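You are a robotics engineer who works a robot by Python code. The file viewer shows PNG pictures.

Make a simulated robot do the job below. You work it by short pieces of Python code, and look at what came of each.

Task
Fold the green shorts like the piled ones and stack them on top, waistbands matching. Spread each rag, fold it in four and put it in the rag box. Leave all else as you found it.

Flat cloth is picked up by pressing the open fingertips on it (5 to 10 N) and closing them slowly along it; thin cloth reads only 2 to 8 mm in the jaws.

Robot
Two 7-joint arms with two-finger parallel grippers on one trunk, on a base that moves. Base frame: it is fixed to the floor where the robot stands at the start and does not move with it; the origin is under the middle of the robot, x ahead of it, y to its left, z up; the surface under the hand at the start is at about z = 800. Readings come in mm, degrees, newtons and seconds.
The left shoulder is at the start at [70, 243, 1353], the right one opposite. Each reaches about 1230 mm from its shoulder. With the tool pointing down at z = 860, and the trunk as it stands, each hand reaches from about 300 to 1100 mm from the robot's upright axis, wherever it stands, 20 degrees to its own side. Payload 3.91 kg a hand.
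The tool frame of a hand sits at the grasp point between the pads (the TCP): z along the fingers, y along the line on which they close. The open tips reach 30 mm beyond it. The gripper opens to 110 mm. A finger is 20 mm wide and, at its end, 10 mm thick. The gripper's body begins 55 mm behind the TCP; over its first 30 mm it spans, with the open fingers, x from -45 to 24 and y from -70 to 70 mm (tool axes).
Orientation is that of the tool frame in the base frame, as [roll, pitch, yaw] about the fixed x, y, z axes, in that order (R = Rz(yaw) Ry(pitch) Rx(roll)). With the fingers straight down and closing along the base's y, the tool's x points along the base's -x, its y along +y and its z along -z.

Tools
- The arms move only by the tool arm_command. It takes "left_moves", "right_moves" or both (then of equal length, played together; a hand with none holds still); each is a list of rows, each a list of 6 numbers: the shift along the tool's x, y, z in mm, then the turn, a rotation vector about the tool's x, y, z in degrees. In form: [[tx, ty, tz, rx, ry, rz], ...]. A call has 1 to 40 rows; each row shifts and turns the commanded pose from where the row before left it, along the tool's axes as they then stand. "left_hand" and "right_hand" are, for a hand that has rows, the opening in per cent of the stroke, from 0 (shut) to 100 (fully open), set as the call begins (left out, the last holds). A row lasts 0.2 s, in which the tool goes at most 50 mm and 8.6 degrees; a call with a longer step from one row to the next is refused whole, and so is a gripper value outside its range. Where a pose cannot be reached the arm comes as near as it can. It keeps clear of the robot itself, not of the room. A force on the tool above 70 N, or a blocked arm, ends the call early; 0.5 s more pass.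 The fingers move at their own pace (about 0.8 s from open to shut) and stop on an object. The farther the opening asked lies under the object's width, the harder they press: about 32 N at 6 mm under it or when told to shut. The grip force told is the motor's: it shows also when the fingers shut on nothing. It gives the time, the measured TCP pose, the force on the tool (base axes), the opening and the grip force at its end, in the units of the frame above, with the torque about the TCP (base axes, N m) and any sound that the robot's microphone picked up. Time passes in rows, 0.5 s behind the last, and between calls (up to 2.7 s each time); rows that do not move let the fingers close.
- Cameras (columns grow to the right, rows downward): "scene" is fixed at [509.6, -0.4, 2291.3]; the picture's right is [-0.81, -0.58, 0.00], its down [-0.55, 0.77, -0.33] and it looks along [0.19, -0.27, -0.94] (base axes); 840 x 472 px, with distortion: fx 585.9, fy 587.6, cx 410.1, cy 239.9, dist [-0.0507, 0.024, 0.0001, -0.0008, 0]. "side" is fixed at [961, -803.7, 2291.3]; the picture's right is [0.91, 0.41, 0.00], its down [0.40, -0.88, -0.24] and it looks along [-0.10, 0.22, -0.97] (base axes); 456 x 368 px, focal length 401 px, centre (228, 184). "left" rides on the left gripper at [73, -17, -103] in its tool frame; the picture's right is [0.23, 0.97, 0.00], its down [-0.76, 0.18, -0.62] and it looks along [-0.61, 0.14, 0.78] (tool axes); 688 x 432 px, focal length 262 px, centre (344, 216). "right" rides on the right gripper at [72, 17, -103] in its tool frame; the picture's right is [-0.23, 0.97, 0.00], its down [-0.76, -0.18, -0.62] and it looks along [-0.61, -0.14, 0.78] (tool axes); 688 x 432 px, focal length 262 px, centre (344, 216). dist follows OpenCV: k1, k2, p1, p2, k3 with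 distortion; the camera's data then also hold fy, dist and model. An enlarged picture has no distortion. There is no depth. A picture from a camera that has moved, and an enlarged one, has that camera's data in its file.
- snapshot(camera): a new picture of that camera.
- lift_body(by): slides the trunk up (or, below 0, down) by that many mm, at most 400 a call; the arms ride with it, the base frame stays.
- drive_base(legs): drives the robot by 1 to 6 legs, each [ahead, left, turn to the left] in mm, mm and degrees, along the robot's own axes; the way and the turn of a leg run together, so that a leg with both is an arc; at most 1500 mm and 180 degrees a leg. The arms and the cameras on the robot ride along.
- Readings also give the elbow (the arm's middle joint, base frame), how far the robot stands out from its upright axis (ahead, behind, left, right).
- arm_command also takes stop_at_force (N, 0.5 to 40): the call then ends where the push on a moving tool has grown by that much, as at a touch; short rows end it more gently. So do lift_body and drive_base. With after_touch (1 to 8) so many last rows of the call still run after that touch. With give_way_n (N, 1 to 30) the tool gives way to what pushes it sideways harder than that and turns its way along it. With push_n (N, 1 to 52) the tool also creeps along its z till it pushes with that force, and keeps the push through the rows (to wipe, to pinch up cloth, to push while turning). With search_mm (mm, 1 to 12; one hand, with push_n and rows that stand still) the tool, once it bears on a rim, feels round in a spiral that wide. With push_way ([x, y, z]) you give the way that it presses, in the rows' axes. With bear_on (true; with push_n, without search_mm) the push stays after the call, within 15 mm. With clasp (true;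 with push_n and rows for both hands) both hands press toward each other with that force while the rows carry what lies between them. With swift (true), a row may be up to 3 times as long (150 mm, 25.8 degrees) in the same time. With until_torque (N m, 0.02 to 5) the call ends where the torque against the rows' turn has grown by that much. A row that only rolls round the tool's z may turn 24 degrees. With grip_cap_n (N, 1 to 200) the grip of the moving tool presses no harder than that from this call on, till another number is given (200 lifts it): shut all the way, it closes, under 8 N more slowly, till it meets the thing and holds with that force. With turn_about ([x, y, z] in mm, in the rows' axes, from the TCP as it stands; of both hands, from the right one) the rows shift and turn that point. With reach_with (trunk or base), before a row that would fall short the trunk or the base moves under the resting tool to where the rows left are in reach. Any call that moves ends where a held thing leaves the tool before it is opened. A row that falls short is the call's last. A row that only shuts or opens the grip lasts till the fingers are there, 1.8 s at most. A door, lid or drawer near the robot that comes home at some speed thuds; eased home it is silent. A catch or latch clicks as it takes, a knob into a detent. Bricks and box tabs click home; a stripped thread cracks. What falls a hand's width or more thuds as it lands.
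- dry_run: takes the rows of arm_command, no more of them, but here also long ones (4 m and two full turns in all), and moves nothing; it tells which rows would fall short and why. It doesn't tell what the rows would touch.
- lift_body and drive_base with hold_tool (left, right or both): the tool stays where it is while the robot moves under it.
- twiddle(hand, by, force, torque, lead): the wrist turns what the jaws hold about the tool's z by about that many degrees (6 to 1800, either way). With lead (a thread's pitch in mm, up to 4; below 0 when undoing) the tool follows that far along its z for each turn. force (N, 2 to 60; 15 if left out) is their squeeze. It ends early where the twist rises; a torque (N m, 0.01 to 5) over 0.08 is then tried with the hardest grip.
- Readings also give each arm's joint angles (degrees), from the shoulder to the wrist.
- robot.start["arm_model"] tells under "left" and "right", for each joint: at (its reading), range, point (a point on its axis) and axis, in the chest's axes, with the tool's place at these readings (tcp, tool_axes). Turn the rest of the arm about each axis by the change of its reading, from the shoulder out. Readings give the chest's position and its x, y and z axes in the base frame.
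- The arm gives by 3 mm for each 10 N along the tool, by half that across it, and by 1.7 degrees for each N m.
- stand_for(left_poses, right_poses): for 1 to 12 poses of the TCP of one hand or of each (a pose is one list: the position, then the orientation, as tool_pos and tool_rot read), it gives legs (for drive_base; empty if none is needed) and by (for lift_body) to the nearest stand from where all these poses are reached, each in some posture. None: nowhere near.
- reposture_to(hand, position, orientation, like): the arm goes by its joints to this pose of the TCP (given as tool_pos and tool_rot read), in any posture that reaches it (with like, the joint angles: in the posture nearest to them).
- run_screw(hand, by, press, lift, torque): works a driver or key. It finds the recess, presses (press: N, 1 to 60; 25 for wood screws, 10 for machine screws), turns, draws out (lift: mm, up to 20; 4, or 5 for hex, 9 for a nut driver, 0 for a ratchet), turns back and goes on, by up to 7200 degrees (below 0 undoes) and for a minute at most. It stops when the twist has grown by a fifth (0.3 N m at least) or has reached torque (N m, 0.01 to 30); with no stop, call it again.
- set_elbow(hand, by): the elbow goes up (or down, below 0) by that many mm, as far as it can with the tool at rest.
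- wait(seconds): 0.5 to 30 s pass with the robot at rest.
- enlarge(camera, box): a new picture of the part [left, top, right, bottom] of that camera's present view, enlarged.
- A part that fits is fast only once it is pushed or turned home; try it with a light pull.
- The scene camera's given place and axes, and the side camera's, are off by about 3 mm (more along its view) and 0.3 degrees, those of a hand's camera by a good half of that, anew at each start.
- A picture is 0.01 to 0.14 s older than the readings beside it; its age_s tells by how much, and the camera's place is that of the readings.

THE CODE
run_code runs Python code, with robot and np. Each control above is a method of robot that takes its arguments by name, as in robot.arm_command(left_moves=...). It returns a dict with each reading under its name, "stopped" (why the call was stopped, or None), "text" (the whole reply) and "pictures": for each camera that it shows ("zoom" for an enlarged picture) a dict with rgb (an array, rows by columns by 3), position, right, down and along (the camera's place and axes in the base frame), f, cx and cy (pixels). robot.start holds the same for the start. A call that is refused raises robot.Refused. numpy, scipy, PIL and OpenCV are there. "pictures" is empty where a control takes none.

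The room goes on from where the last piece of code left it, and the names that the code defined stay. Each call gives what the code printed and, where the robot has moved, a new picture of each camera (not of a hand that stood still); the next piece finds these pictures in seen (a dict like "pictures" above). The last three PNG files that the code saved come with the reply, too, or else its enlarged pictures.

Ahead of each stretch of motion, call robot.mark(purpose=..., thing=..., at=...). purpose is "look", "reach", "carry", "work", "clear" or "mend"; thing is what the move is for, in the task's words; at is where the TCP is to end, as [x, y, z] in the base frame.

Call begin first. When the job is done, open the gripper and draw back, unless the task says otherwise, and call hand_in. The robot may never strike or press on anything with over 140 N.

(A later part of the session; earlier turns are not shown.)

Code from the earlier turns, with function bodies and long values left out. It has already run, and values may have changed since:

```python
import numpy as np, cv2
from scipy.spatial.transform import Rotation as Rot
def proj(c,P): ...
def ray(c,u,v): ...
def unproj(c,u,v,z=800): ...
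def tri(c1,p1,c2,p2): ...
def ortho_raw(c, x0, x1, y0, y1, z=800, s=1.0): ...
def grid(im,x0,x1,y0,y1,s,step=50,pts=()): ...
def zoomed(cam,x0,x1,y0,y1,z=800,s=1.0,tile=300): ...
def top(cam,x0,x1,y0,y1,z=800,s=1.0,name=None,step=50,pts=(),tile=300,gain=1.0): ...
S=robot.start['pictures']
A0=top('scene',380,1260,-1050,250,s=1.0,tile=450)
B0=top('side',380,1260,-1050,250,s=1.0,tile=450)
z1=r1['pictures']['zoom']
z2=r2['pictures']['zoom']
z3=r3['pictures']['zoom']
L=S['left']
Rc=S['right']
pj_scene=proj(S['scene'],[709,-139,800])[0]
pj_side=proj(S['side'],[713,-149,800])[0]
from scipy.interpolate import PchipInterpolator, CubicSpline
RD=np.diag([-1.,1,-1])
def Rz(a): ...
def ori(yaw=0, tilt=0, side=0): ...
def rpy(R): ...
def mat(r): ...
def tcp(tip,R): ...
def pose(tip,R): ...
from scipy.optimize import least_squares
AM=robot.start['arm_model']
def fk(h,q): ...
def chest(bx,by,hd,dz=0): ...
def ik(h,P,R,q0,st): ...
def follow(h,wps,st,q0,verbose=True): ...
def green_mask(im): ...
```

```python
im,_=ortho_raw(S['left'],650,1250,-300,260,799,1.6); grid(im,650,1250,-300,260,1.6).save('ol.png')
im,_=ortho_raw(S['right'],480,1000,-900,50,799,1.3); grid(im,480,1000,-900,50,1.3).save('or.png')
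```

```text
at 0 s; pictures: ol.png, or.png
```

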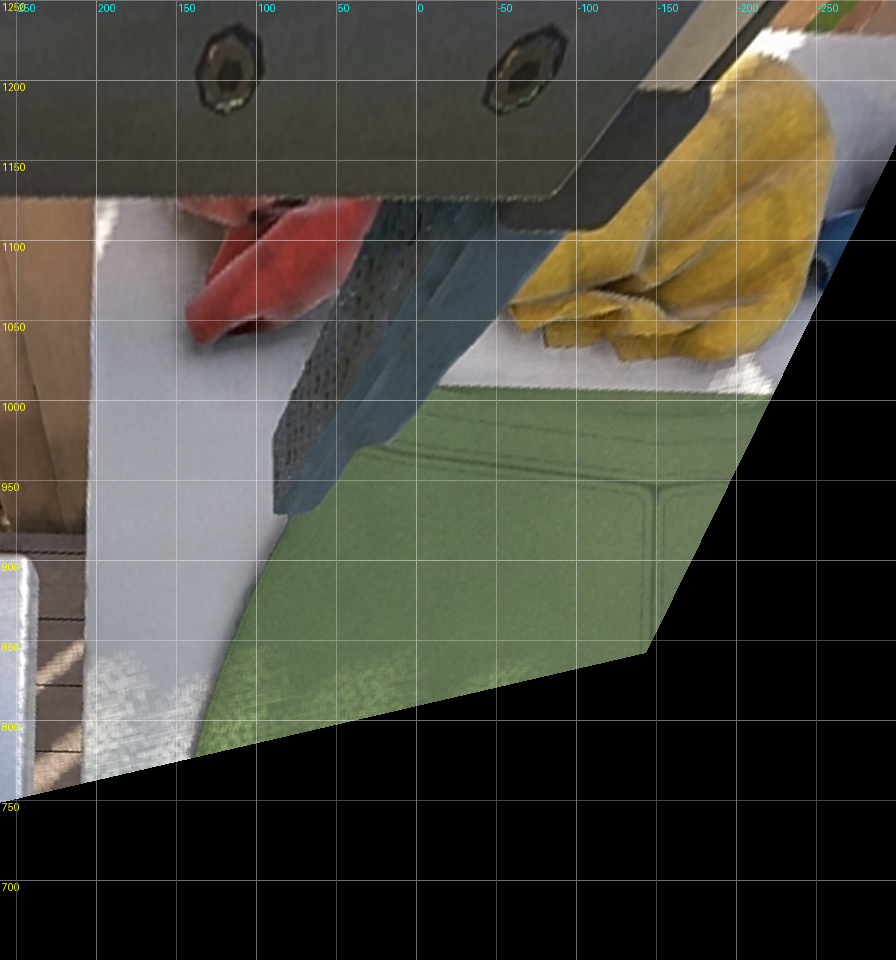

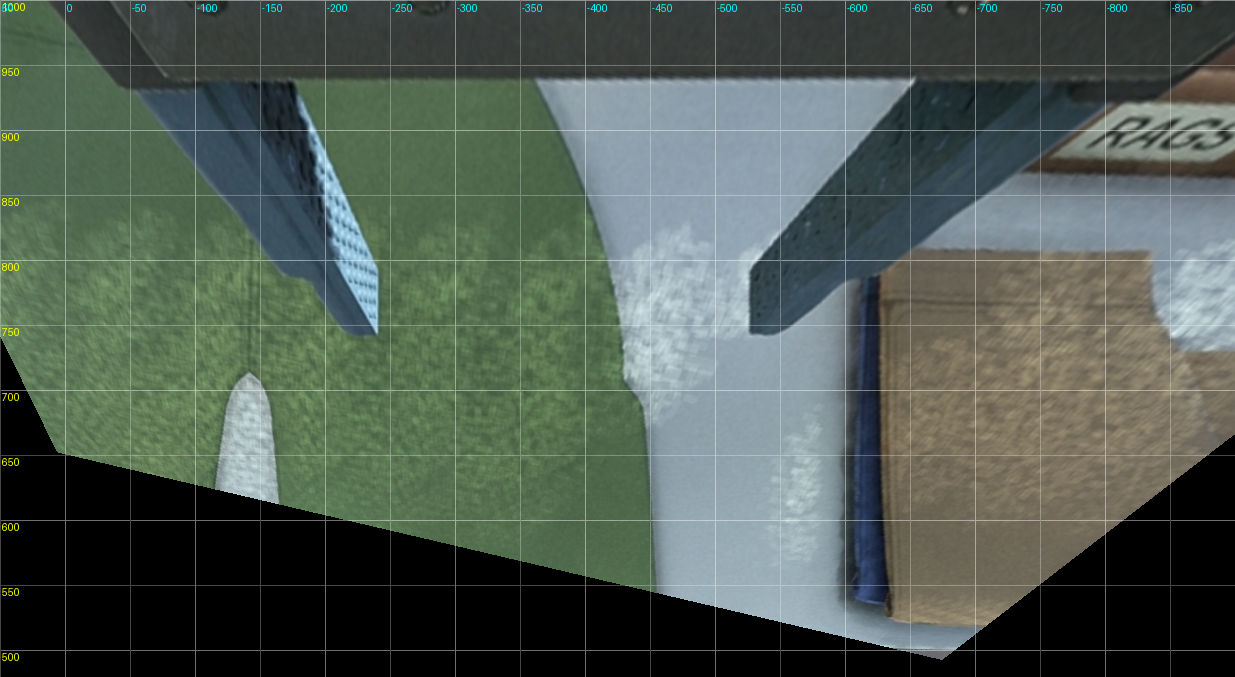

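```python
CORR={'scene':np.array([4.,-2,0]),'side':np.array([1.,6,0])}
_enl=robot.enlarge
def zoomcam(cam,box):
    zc=dict(_enl(camera=cam,box=[int(b) for b in box])['pictures']['zoom']); zc['position']=zc['position']+CORR.get(cam,0); return zc
def zoomed(cam,x0,x1,y0,y1,z=800,s=1.0,tile=300):
    c=robot.start['pictures'][cam]
    xs=np.arange(x1,x0,-1/s); ys=np.arange(y1,y0,-1/s)
    out=np.zeros((len(xs),len(ys),3),'u1')
    nx=int(np.ceil((x1-x0)/tile)); ny=int(np.ceil((y1-y0)/tile)); H,W=c['rgb'].shape[:2]
    for i in range(nx):
        for j in range(ny):
            a0=x0+(x1-x0)*i/nx;a1=x0+(x1-x0)*(i+1)/nx;b0=y0+(y1-y0)*j/ny;b1=y0+(y1-y0)*(j+1)/ny
            uv,_=proj(c,[[a0,b0,z],[a0,b1,z],[a1,b0,z],[a1,b1,z]])
            l,t=np.maximum(uv.min(0)-5,0); r,b=np.minimum(uv.max(0)+5,[W,H])
            if r-l<8 or b-t<8: continue
            im,ok=ortho_raw(zoomcam(cam,[l,t,r,b]),x0,x1,y0,y1,z,s)
            m=((xs>=a0-1)&(xs<=a1+1))[:,None]&((ys>=b0-1)&(ys<=b1+1))[None,:]&ok
            out[m]=im[m]
    return out
ST={'last':robot.start,'yaw':{'left':0.,'right':0.}}
def upd(r):
    d=dict(ST['last']); d.update({k:v for k,v in r.items()}); ST['last']=d; return r
def cur(h):
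    r=ST['last']; R=mat(r[h+'_tool_rot']); P=np.array(r[h+'_tool_pos'],float)
    e=Rot.from_matrix(R@RD).as_euler('xyz',degrees=True)
    yaw=e[2]+360*np.round((ST['yaw'][h]-e[2])/360)
    return np.r_[P+30*R[:,2],yaw,e[1],-e[0]]
def W6(w):
    w=list(w); return np.array(w+[0]*(6-len(w)),float)
def plan(paths,v=200,w=36,ease=0.25,lim=(49,8.4),nmin=2):
    hs=list(paths); K=len(paths[hs[0]])
    Q={h:np.array([cur(h)]+[W6(p) for p in paths[h]]) for h in hs}
    seg=np.zeros(K)
    for h in hs:
        for k in range(K):
            a,b=Q[h][k],Q[h][k+1]
            ang=np.degrees(Rot.from_matrix(ori(*a[3:]).T@ori(*b[3:])).magnitude()); ang=max(ang,abs(b[3]-a[3]))
            seg[k]=max(seg[k],np.linalg.norm(b[:3]-a[:3])/v,ang/w,0.02)
    s=np.r_[0,np.cumsum(seg)]; F={h:PchipInterpolator(s,Q[h],axis=0) for h in hs}
    N=max(nmin,int(np.ceil(s[-1]/0.2)))
    while True:
        t=(np.arange(N)+0.5)/N; ne=max(min(ease*N,3),1e-6)
        sp=np.minimum(1,np.minimum(t*N/ne,(1-t)*N/ne)); sp=np.maximum(sp,0.25); u=np.r_[0,np.cumsum(sp)]/sp.sum()*s[-1]
        rows={};ok=True
        for h in hs:
            X=F[h](u); Rs=[ori(*x[3:]) for x in X]; Ps=[tcp(x[:3],R) for x,R in zip(X,Rs)]
            rr=np.array([np.r_[Rs[i].T@(Ps[i+1]-Ps[i]),np.degrees(Rot.from_matrix(Rs[i].T@Rs[i+1]).as_rotvec())] for i in range(N)])
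            if np.linalg.norm(rr[:,:3],axis=1).max()>lim[0] or np.linalg.norm(rr[:,3:],axis=1).max()>lim[1]: ok=False
            rows[h]=rr
        if ok: return rows,{h:Q[h][-1] for h in hs}
        N+=1
def show(r=None):
    r=ST['last']
    for h in ('left','right'):
        print(h,'tip',cur(h).round(1),'w',r[h+'_width'],'grip',r[h+'_grip_force'],'F',r[h+'_ft_force'],'q',np.round(r[h+'_joint angles']),'elb',r[h+'_elbow'])
    print('t',r['time'],'base',r['robot x, y, heading'],'stopped',r['stopped'])
def dry(L=None,R=None,**k):
    paths={h:p for h,p in (('left',L),('right',R)) if p is not None}
    rows,_=plan(paths,**k); N=len(next(iter(rows.values())))
    if N>40: print('N',N,'(first 40)')
    print(N,robot.dry_run(**{h+'_moves':rows[h][:40].tolist() for h in rows})['text'])
def move(L=None,R=None,lw=None,rw=None,v=200,w=36,ease=0.25,pre=0,post=0,quiet=False,lim=(49,8.4),**kw):
    paths={h:p for h,p in (('left',L),('right',R)) if p is not None}
    rows,end=plan(paths,v,w,ease,lim)
    rows={h:np.vstack([np.zeros((pre,6)),rows[h],np.zeros((post,6))]) for h in rows}
    N=len(next(iter(rows.values())))
    for i in range(0,N,40):
        a={h+'_moves':rows[h][i:i+40].tolist() for h in rows}
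        if lw is not None: a['left_hand']=lw/1.1
        if rw is not None: a['right_hand']=rw/1.1
        r=upd(robot.arm_command(**a,**kw))
        if r['stopped']: print('STOPPED',r['stopped']); break
    for h in end:
        ST['yaw'][h]=end[h][3]
        e=cur(h)-end[h]
        if np.abs(e).max()>3: print('OFF',h,e.round(1))
    extra=[l for l in r['text'].split('\n') if not l.startswith(('left_','right_','time','trunk','robot x','stands','chest'))]
    if extra: print(extra)
    if not quiet: show()
    return r
def tcpof(w): w=W6(w); return [round(float(x),1) for x in tcp(w[:3],ori(*w[3:]))]
def hcam(h,x0,x1,y0,y1,z=799,s=3,name=None,pts=(),step=50,gain=1.0):
    c=robot.snapshot(camera=h)['pictures'][h]
    im,_=ortho_raw(c,x0,x1,y0,y1,z,s); im=np.clip(im*float(gain),0,255).astype('u1')
    grid(im,x0,x1,y0,y1,s,step,pts).save(name or f'h_{h}.png'); return c
robot.mark(purpose='reach',thing='green shorts',at=[972,33,850])
r=upd(robot.drive_base(legs=[[125,-185,0]])); print(r['text'])
dry(L=[[970,20,960,-40],[972,33,880,-80],[972,33,825,-92]],R=[[660,-180,990,-40],[580,120,920,-82],[572,158,825,-92]])
```

```text
time: 2.6
left_tool_pos: [968.3, 20.4, 1029.9]
left_tool_rot: [179.8, -0.1, -179.9]
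left_ft_force: [-0.6, 0.4, -0.2]
left_torque: [-0.05, -0.09, 0.0]
left_width: 110.1
left_grip_force: 0.0
left_joint angles: [62.6, 37.9, -63.5, 92.5, 68.5, -98.9, 47.9]
left_elbow: [600.0, 366.0, 1162.0]
right_tool_pos: [775.5, -535.1, 1040.6]
right_tool_rot: [179.9, -0.2, -179.9]
right_ft_force: [-0.8, 0.1, 0.0]
right_torque: [0.0, -0.1, 0.01]
right_width: 110.1
right_grip_force: 0.0
right_joint angles: [40.2, 58.8, -42.7, 119.3, -110.0, 102.5, -132.0]
right_elbow: [411.0, -874.0, 1140.0]
trunk travel left (down, up): [-798.0, 142.0]
robot x, y, heading: [128.7, -183.5, 0.2]
stands out: [900.0, 270.0, 640.0, 790.0]
chest position: [138.0, -184.7, 1352.2]
chest axes: [[1.0, 0.0009, -0.0094], [-0.0009, 1.0, 0.0017], [0.0094, -0.0017, 1.0]]
22 every row is in reach
at 3 s; pictures: scene, right, left, side
```

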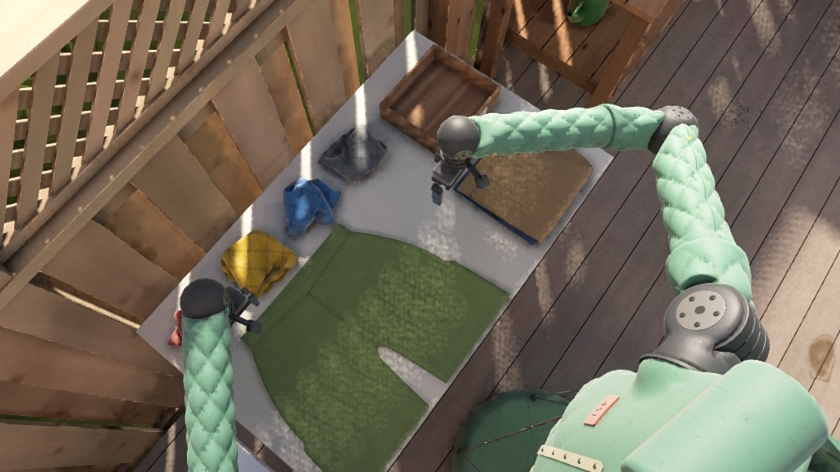

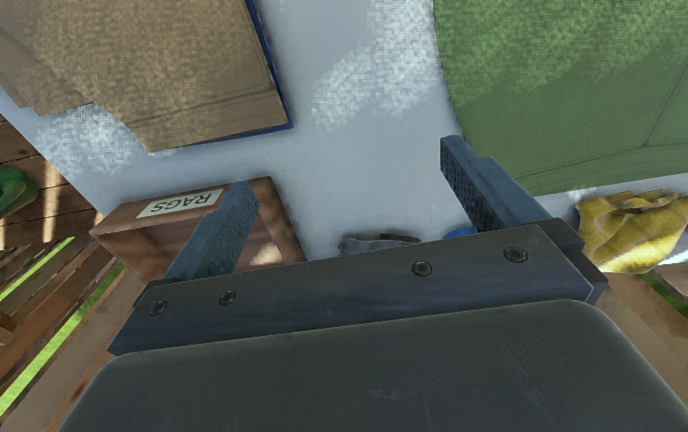

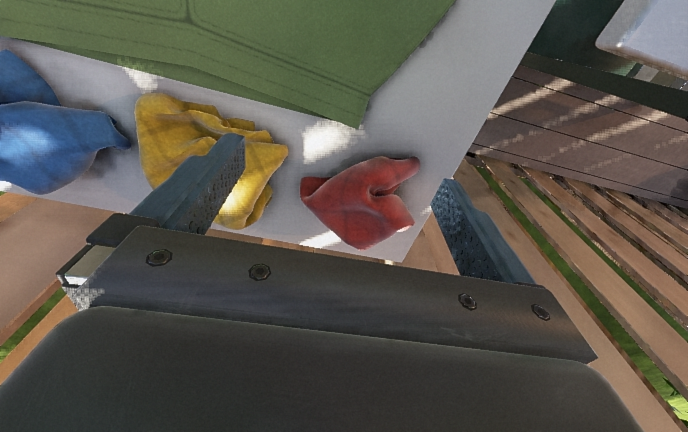

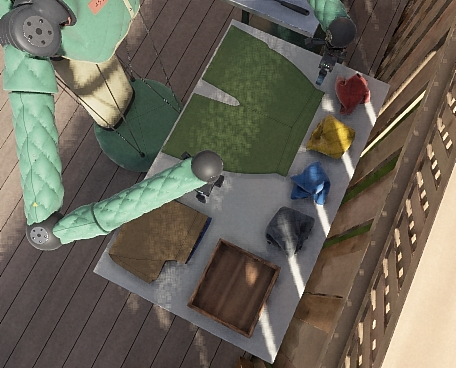

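```python
LCAM1=seen['left']; RCAM1=seen['right']
robot.mark(purpose='reach',thing='green shorts',at=tcpof([972,33,820]))
move(L=[[970,22,960,-40],[972,33,880,-82],[972,33,820,-92]],R=[[660,-180,990,-40],[580,120,920,-82],[572,158,820,-92]],lw=50,rw=50,v=230)
hcam('left',880,1060,-100,120,s=4,pts=[(972,33)]); hcam('right',480,680,20,240,s=4,pts=[(572,158)]);
```

```text
["left joints allow a turn about the tool's z of: [120.0, -190.0]", "right joints allow a turn about the tool's z of: [140.0, -190.0]"]
left tip [ 9.712e+02  3.510e+01  8.213e+02 -9.170e+01 -1.000e-01  2.000e-01] w 50.6 grip 0.1 F [0.0, 0.2, -0.2] q [ 60.  37. -77.  84.  67. -82. -46.] elb [592.0, 358.0, 1135.0]
right tip [ 5.713e+02  1.596e+02  8.208e+02 -9.170e+01 -3.000e-01  1.000e-01] w 49.6 grip 0.1 F [-0.2, -0.1, 0.1] q [  54.   -5.  -93.   96. -126.   94.   12.] elb [626.0, -339.0, 1035.0]
t 8.1 base [128.6, -183.3, 0.2] stopped None
at 8 s; pictures: scene, right, left, side, h_left.png, h_right.png
```

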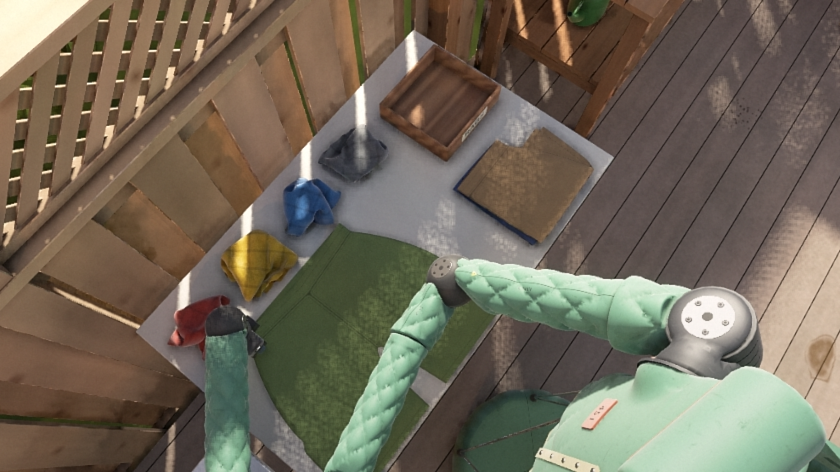

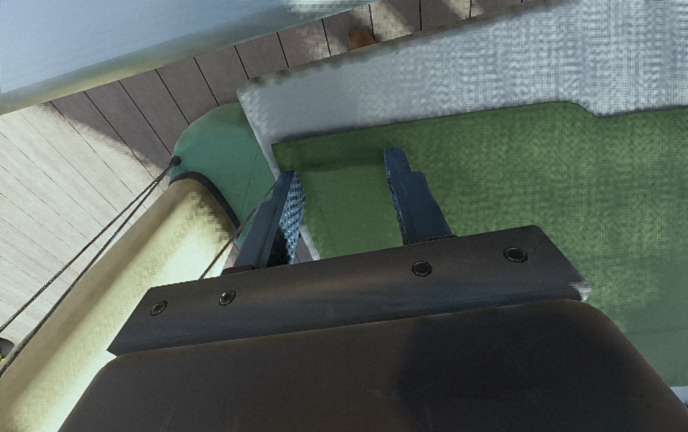

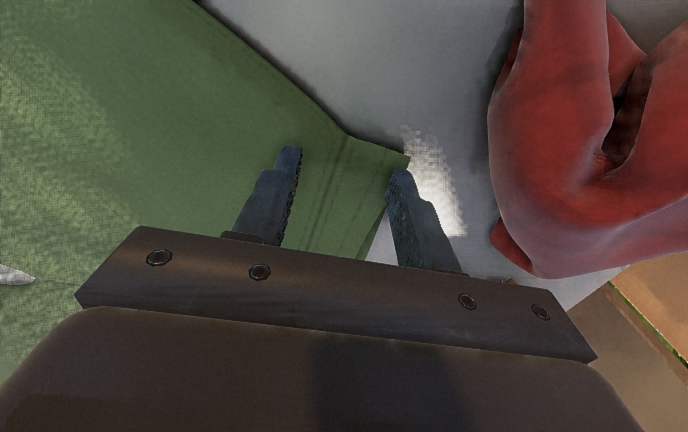

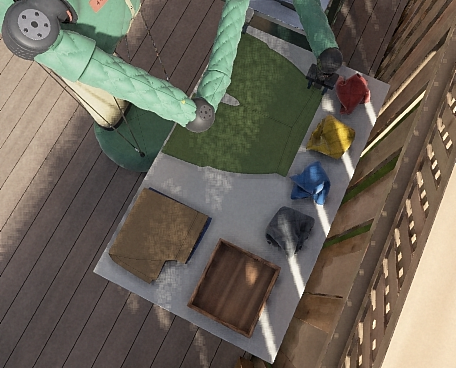

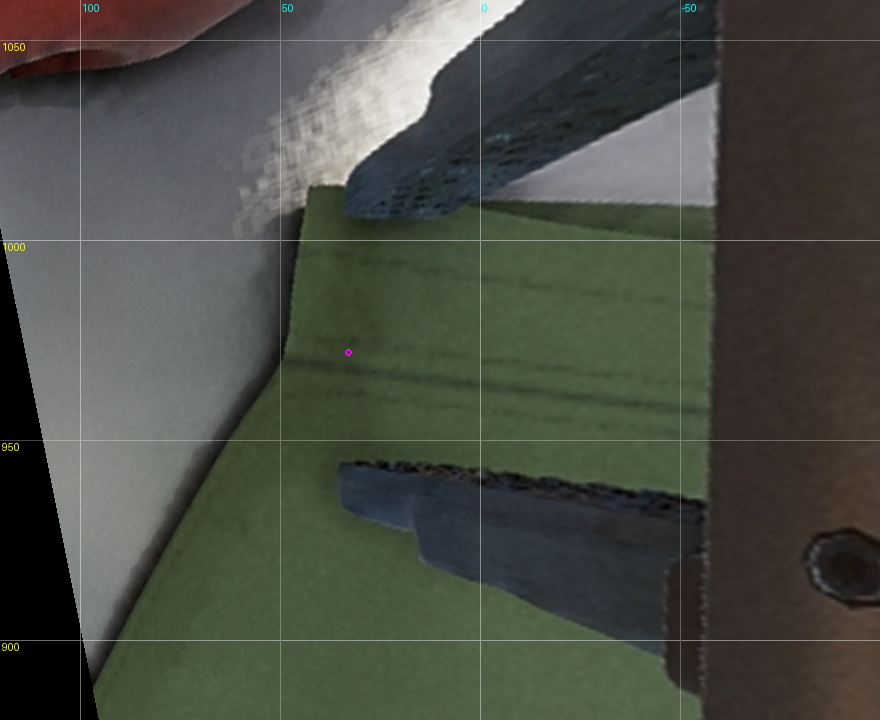

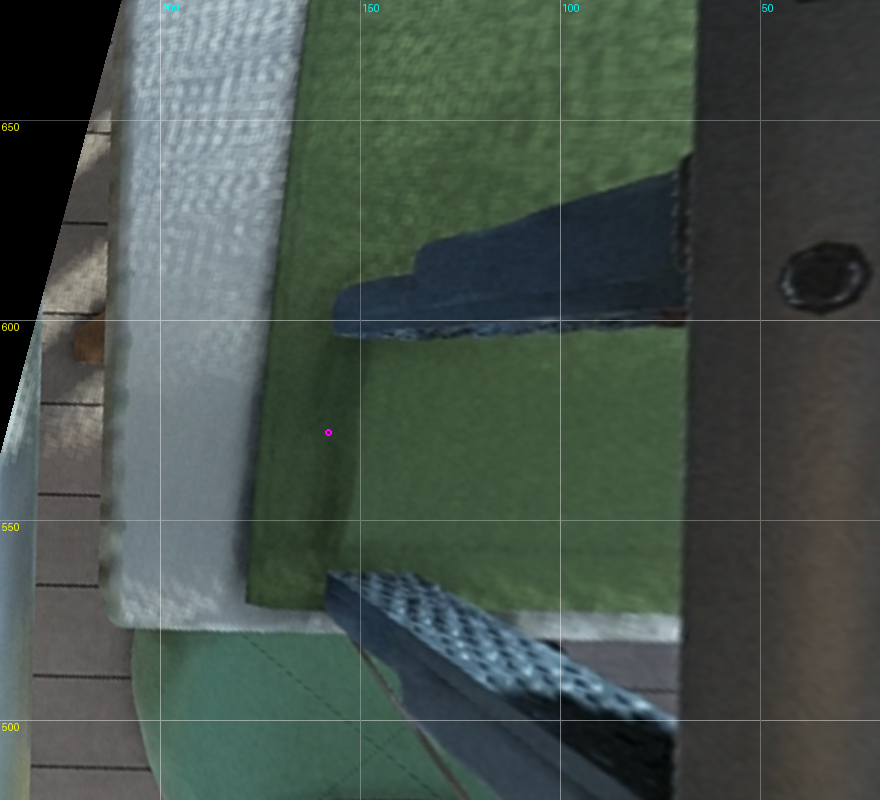

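```python
np.set_printoptions(suppress=True,precision=2,linewidth=170)
def rowsfor(h,deltas):
    R=mat(ST['last'][h+'_tool_rot']); return [[*(R.T@np.array(d,float)),0,0,0] for d in deltas]
def raw(L=None,R=None,lw=None,rw=None,quiet=False,**kw):
    a={}
    if L is not None: a['left_moves']=rowsfor('left',L)
    if R is not None: a['right_moves']=rowsfor('right',R)
    if lw is not None: a['left_hand']=lw/1.1
    if rw is not None: a['right_hand']=rw/1.1
    r=upd(robot.arm_command(**a,**kw))
    extra=[l for l in r['text'].split('\n') if not l.startswith(('left_','right_','time','trunk','robot x','stands','chest','left joints','right joints'))]
    if extra: print(extra)
    if not quiet: show()
    return r
Z=[0,0,0]
r=raw(L=[[0,-2,-6],[0,-1,-5]]+[Z]*7,R=[[0,0,-6],[0,0,-5]]+[Z]*7,push_n=7)
print(r['text'])
```

```text
left tip [971.   31.6 802.9 -91.9  -0.2  -0.1] w 50.2 grip 0.1 F [-1.8, 0.7, 7.1] q [ 59.  36. -77.  82.  66. -80. -47.] elb [591.0, 352.0, 1126.0]
right tip [571.  159.5 802.5 -92.1  -0.1  -0. ] w 49.6 grip 0.1 F [0.1, -1.3, 7.3] q [  53.   -5.  -94.   95. -127.   92.   12.] elb [621.0, -341.0, 1029.0]
t 10.1 base [128.6, -183.3, 0.2] stopped None
time: 10.1
left_tool_pos: [971.0, 31.7, 832.9]
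left_tool_rot: [179.9, 0.2, 88.1]
left_ft_force: [-1.8, 0.7, 7.1]
left_mean force: [-1.11, 0.7, 5.62]
left_torque: [0.04, -0.11, 0.03]
left_width: 50.2
left_grip_force: 0.1
left_joint angles: [59.1, 36.3, -77.1, 82.3, 66.0, -80.4, -46.9]
left_elbow: [591.0, 352.0, 1126.0]
right_tool_pos: [571.0, 159.6, 832.5]
right_tool_rot: [180.0, 0.1, 87.9]
right_ft_force: [0.1, -1.3, 7.3]
right_mean force: [-0.07, -0.61, 5.25]
right_torque: [-0.05, 0.14, 0.07]
right_width: 49.6
right_grip_force: 0.1
right_joint angles: [53.0, -5.0, -94.1, 94.6, -127.2, 92.5, 12.3]
right_elbow: [621.0, -341.0, 1029.0]
left joints allow a turn about the tool's z of: [120.0, -190.0]
right joints allow a turn about the tool's z of: [140.0, -190.0]
trunk travel left (down, up): [-798.0, 142.0]
robot x, y, heading: [128.6, -183.3, 0.2]
stands out: [910.0, 270.0, 630.0, 310.0]
chest position: [136.6, -177.9, 1352.3]
chest axes: [[1.0, 0.0011, -0.0084], [-0.0011, 1.0, -0.0033], [0.0084, 0.0033, 1.0]]
at 10 s; pictures: scene, right, left, side
```

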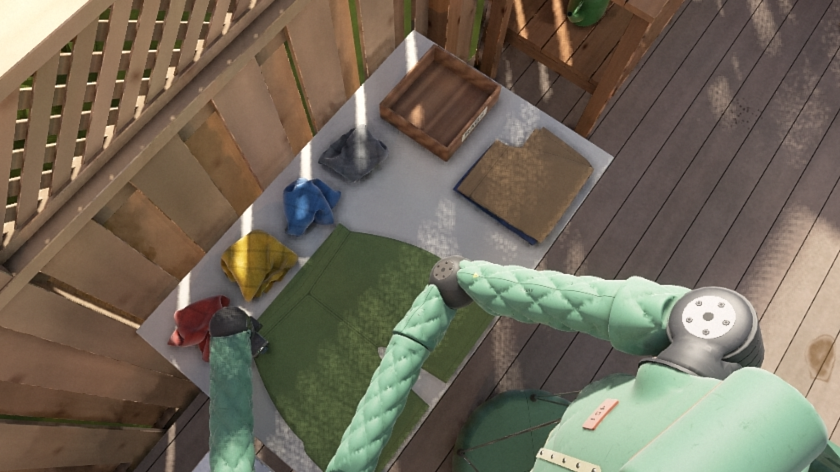

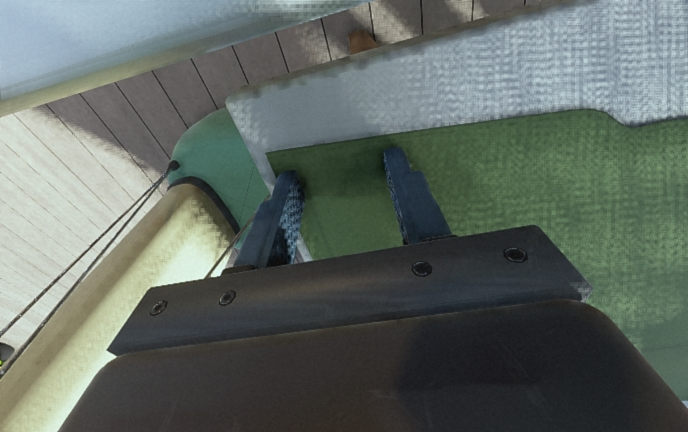

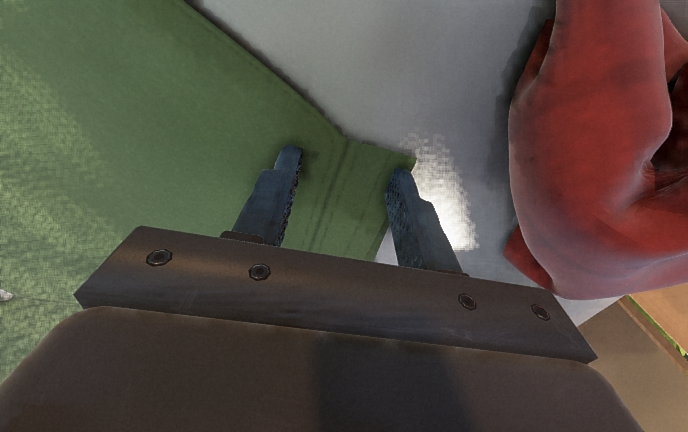

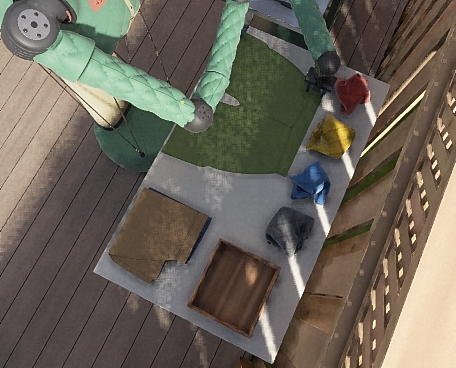

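```python
robot.mark(purpose='work',thing='green shorts',at=tcpof([953,32,803]))
r=raw(L=[[-4,0,0]]*5+[Z]*4,R=[[4,0,0]]*5+[Z]*4,lw=0,rw=0,push_n=7,grip_cap_n=7.5)
a=robot.enlarge(camera='left',box=[220,80,480,260]); b=robot.enlarge(camera='right',box=[220,80,480,260])
```

```text
left tip [951.9  31.6 803.1 -92.1  -0.4  -0.2] w 12.5 grip 4.9 F [1.5, -0.4, 7.2] q [ 58.  38. -77.  86.  66. -80. -45.] elb [581.0, 364.0, 1124.0]
right tip [590.8 159.5 802.6 -92.    0.    0.2] w 8.0 grip 5.0 F [-2.1, -0.8, 8.9] q [  54.   -5.  -94.   93. -126.   92.   10.] elb [626.0, -343.0, 1035.0]
t 13.4 base [128.6, -183.3, 0.2] stopped None
at 13 s; pictures: scene, right, left, side, 051_zoom.png, 052_zoom.png
```

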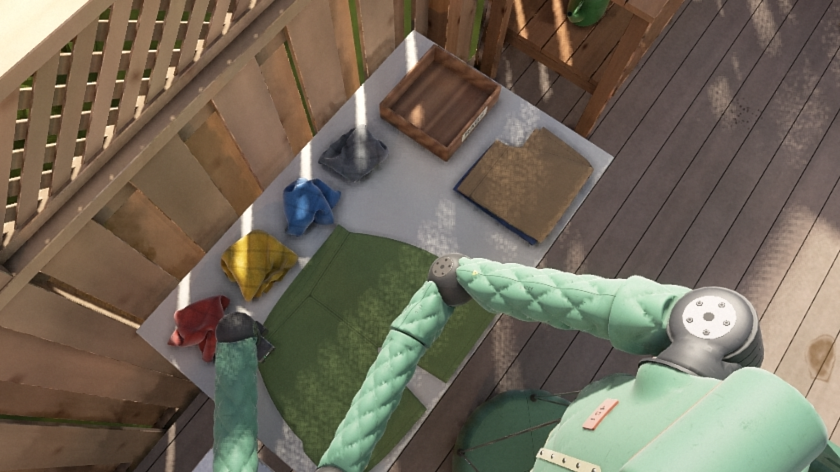

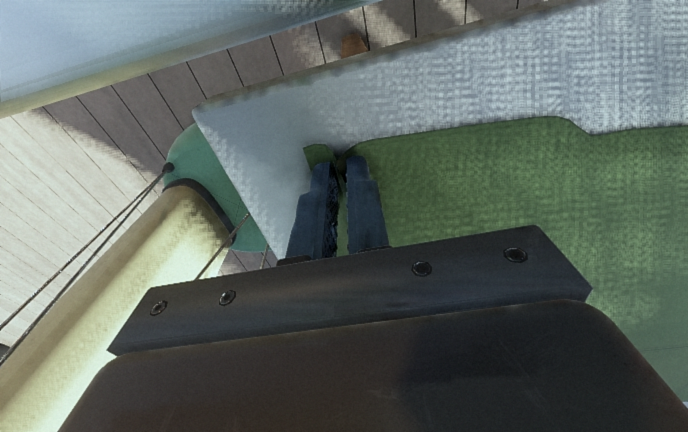

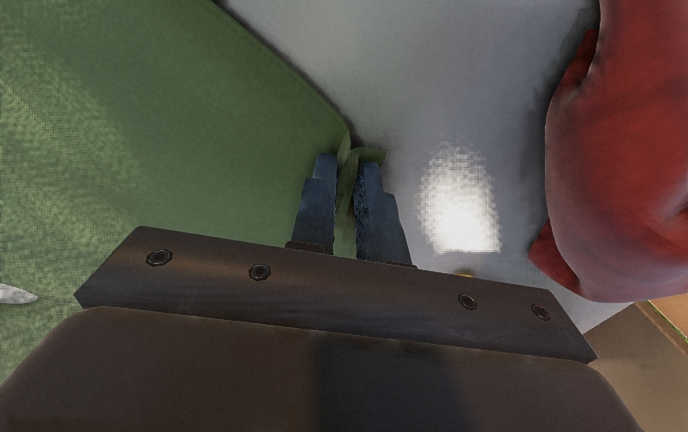

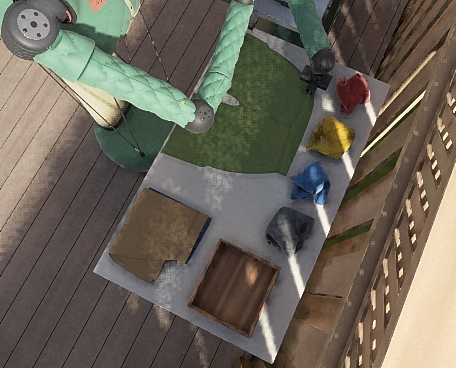

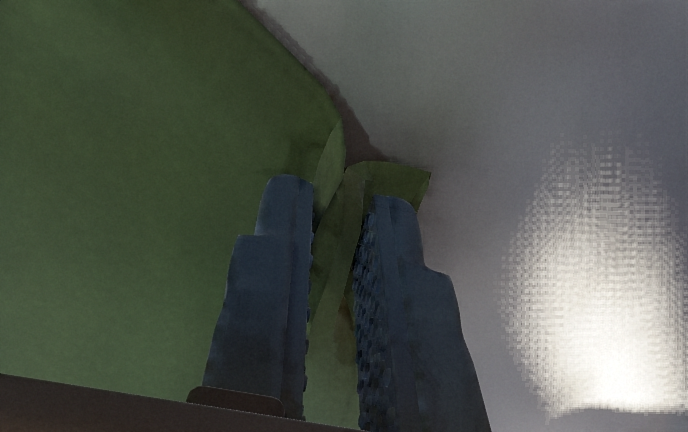

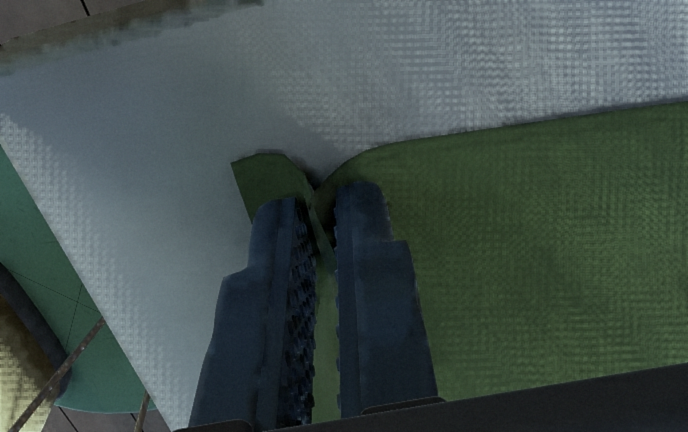

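```python
def yc(x): return -149-0.032*(x-947)
nrm=np.array([0.032,1,0]); nrm/=np.linalg.norm(nrm)
def arc(p,th,k=0.75,short=18,tl=42,z1=816):
    p=np.array(p[:3]); d=(p[1]-yc(p[0]))*nrm[1]; c=p-d*nrm
    f=th/180; dd=d-short*f
    q=c+dd*np.cos(np.radians(th))*nrm; q[2]=p[2]+(z1-p[2])*f+k*d*np.sin(np.radians(th))
    return [*q,-92,tl*min(1,th/140)]
PL0=cur('left'); PR0=cur('right')
ths=[20,45,70,95,120,145,165,180]
dry(L=[arc(PL0,t) for t in ths],R=[arc(PR0,t) for t in ths],v=160)
print([np.round(arc(PL0,t)) for t in ths]); print([np.round(arc(PR0,t)) for t in ths])
```

```text
26 every row is in reach
[array([951.,  19., 851., -92.,   6.]), array([950., -24., 902., -92.,  14.]), array([948., -90., 935., -92.,  21.]), array([ 946., -164.,  945.,  -92.,   28.]), array([ 943., -233.,  929.,  -92.,   36.]), array([ 942., -285.,  891.,  -92.,   42.]), array([ 941., -307.,  850.,  -92.,   42.]), array([ 941., -312.,  816.,  -92.,   42.])]
[array([590., 140., 880., -92.,   6.]), array([588.,  69., 963., -92.,  14.]), array([ 584.,  -38., 1017.,  -92.,   21.]), array([ 580., -162., 1032.,  -92.,   28.]), array([ 577., -280., 1004.,  -92.,   36.]), array([ 574., -369.,  941.,  -92.,   42.]), array([ 573., -408.,  873.,  -92.,   42.]), array([ 572., -416.,  816.,  -92.,   42.])]
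at 13 s; pictures: scene, side
```

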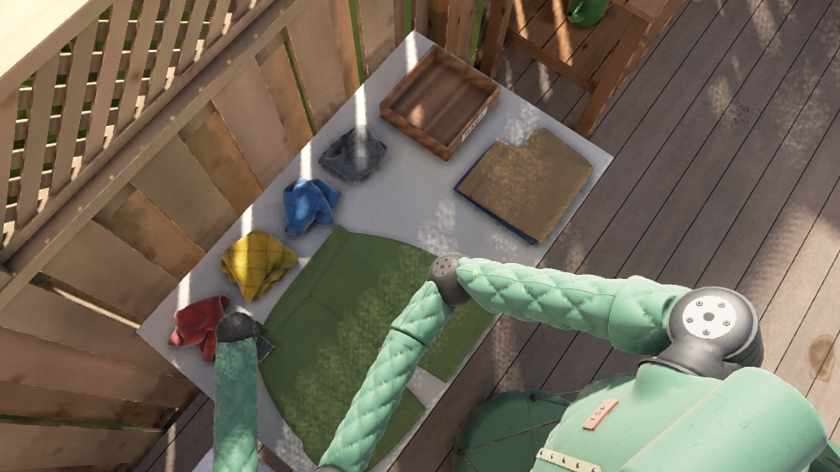

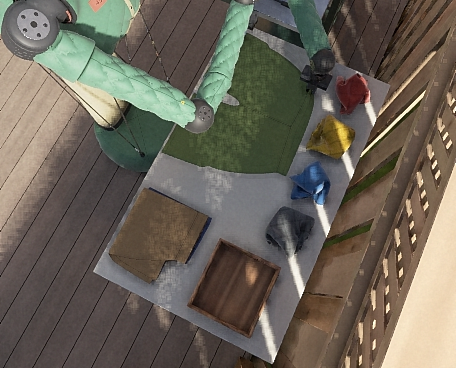

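```python
robot.mark(purpose='work',thing='green shorts',at=tcpof(arc(PL0,145)))
ths=[20,45,70,95,120,145]
move(L=[arc(PL0,t) for t in ths],R=[arc(PR0,t) for t in ths],v=150,pre=2,lw=0,rw=0,grip_cap_n=30)
a=top('side',450,1100,-560,60,s=1.5,tile=330,name='t_side.png',gain=1.3)
a=top('scene',450,1100,-560,60,s=1.5,tile=330,name='t_scene.png',gain=1.3)
```

```text
OFF left [-0.7 -1.5 -5.6  0.   0.   0.3]
["left joints allow a turn about the tool's z of: [140.0, -200.0]", "right joints allow a turn about the tool's z of: [210.0, -130.0]"]
left tip [ 941.  -286.5  885.6  -92.    42.     0.3] w 4.5 grip 32.0 F [-1.1, 0.1, -0.3] q [  81.   -4. -112.   62.   75. -106.  -22.] elb [722.0, -16.0, 1253.0]
right tip [ 573.3 -368.7  938.2  -91.9   42.1   -0.5] w 4.2 grip 30.4 F [0.7, 0.7, 1.5] q [  36.   74.  -68.  138. -100.   43.  -36.] elb [314.0, -935.0, 1213.0]
t 19.6 base [128.6, -183.4, 0.2] stopped None
at 20 s; pictures: scene, right, left, side, t_side.png, t_scene.png
```

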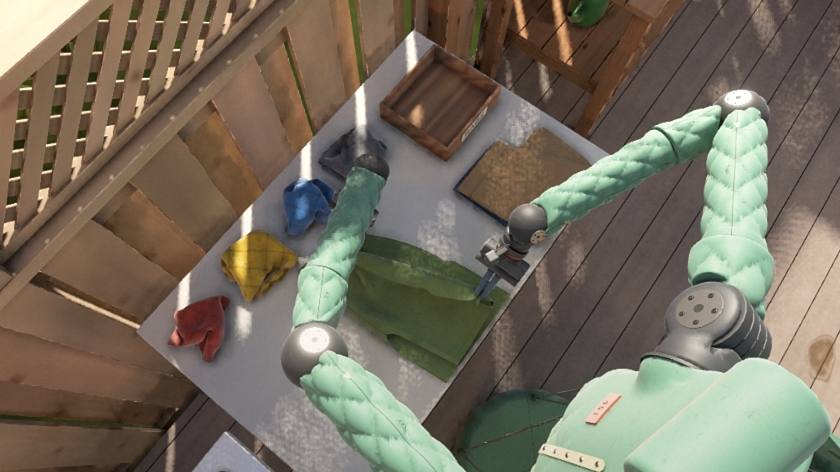

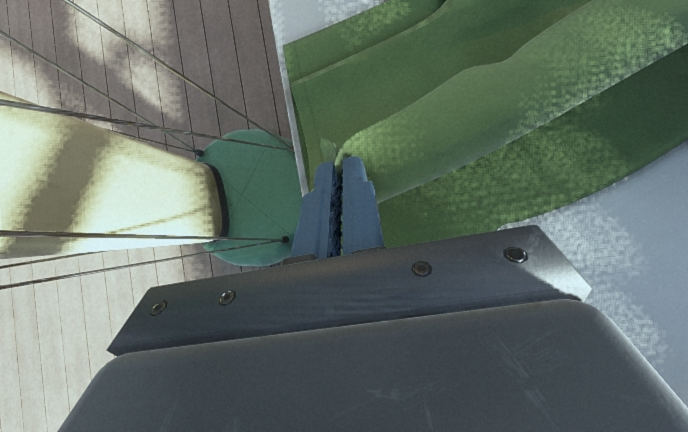

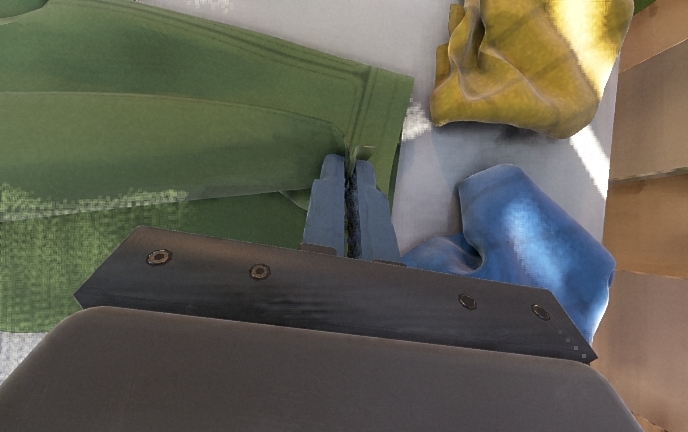

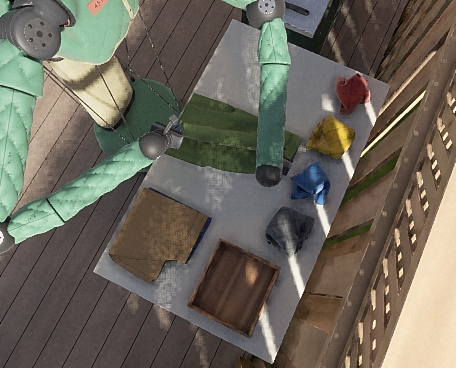

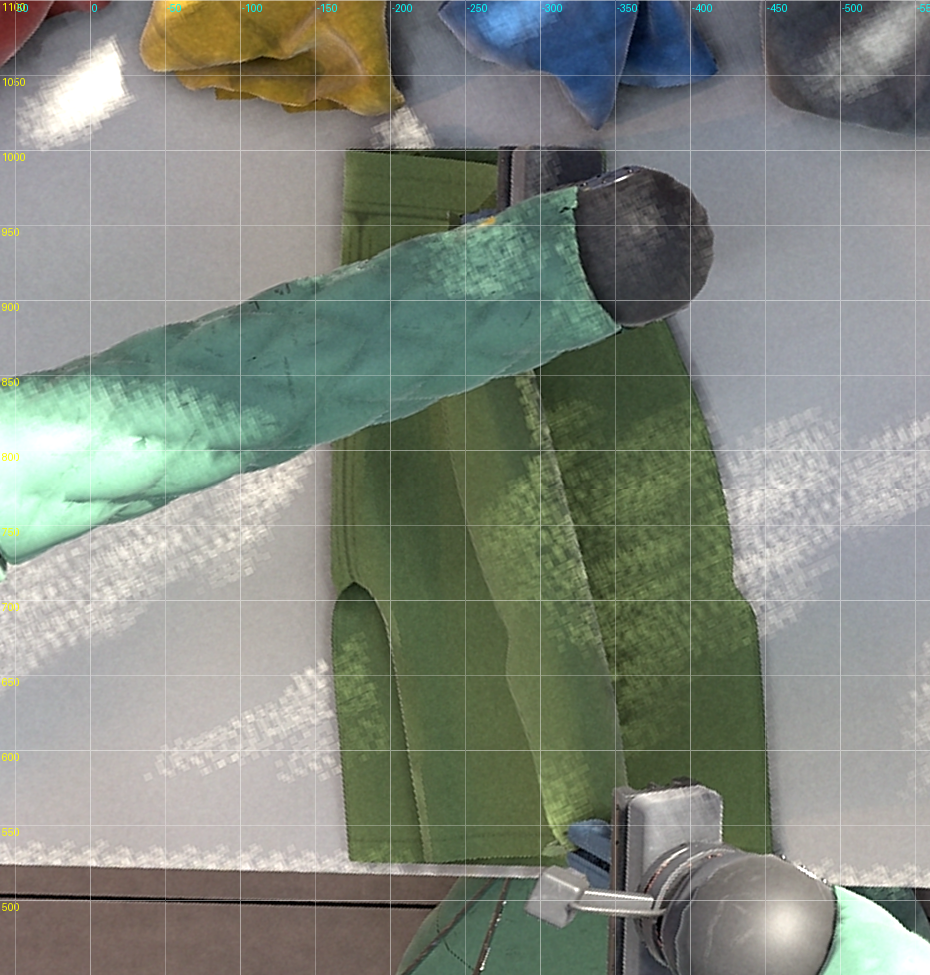

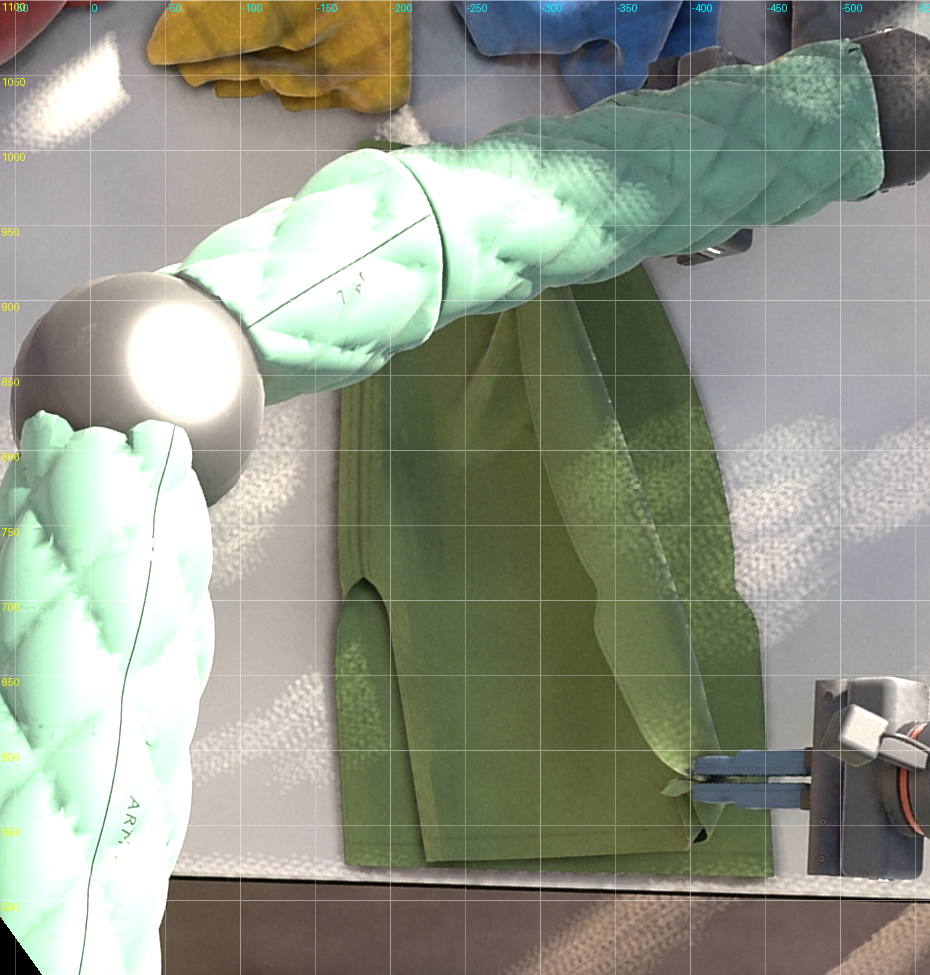

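```python
robot.mark(purpose='mend',thing='green shorts',at=tcpof([941,-298,824,-92,42]))
Lp=[[944,-215,940,-92,38],[946,-140,958,-92,34],[945,-150,945,-92,35],[943,-205,897,-92,39],[942,-262,853,-92,42],[941,-298,824,-92,42]]
Rp=[[577,-260,1020,-92,38],[581,-135,1058,-92,34],[580,-145,1040,-92,35],[577,-235,958,-92,39],[574,-325,880,-92,42],[572,-395,826,-92,42]]
dry(L=Lp,R=Rp,v=130)
```

```text
24 every row is in reach
at 20 s; pictures: scene, side
```

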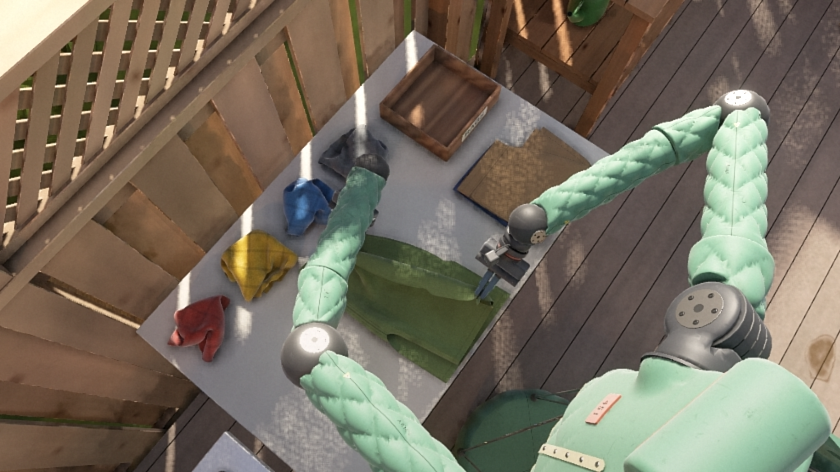

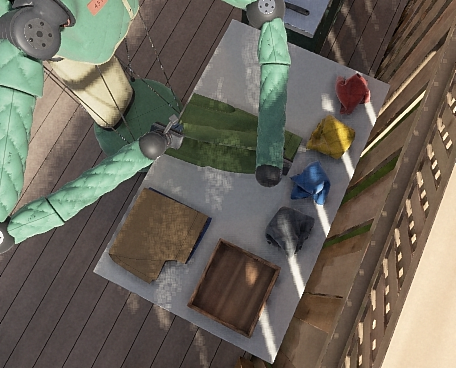

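```python
move(L=Lp[:2],R=Rp[:2],v=130)
a=top('side',450,1100,-560,60,s=1.5,tile=330,name='t_side.png',gain=1.3)
a=top('scene',450,1100,-560,60,s=1.5,tile=330,name='t_scene.png',gain=1.3)
```

```text
["left joints allow a turn about the tool's z of: [150.0, -200.0]", "right joints allow a turn about the tool's z of: [190.0, -250.0]"]
left tip [ 946.5 -139.7  959.1  -92.2   34.4   -0.1] w 4.5 grip 31.9 F [-0.5, 0.1, -0.5] q [  87.   15. -109.   83.   76. -102.  -22.] elb [726.0, 163.0, 1317.0]
right tip [ 580.4 -135.2 1057.4  -92.1   34.2    0.1] w 4.2 grip 31.1 F [0.2, -0.2, 0.5] q [  52.   39.  -69.  141. -115.   75.    5.] elb [557.0, -735.0, 1094.0]
t 22.4 base [128.6, -183.3, 0.2] stopped None
at 24 s; pictures: scene, right, left, side, t_side.png, t_scene.png
```

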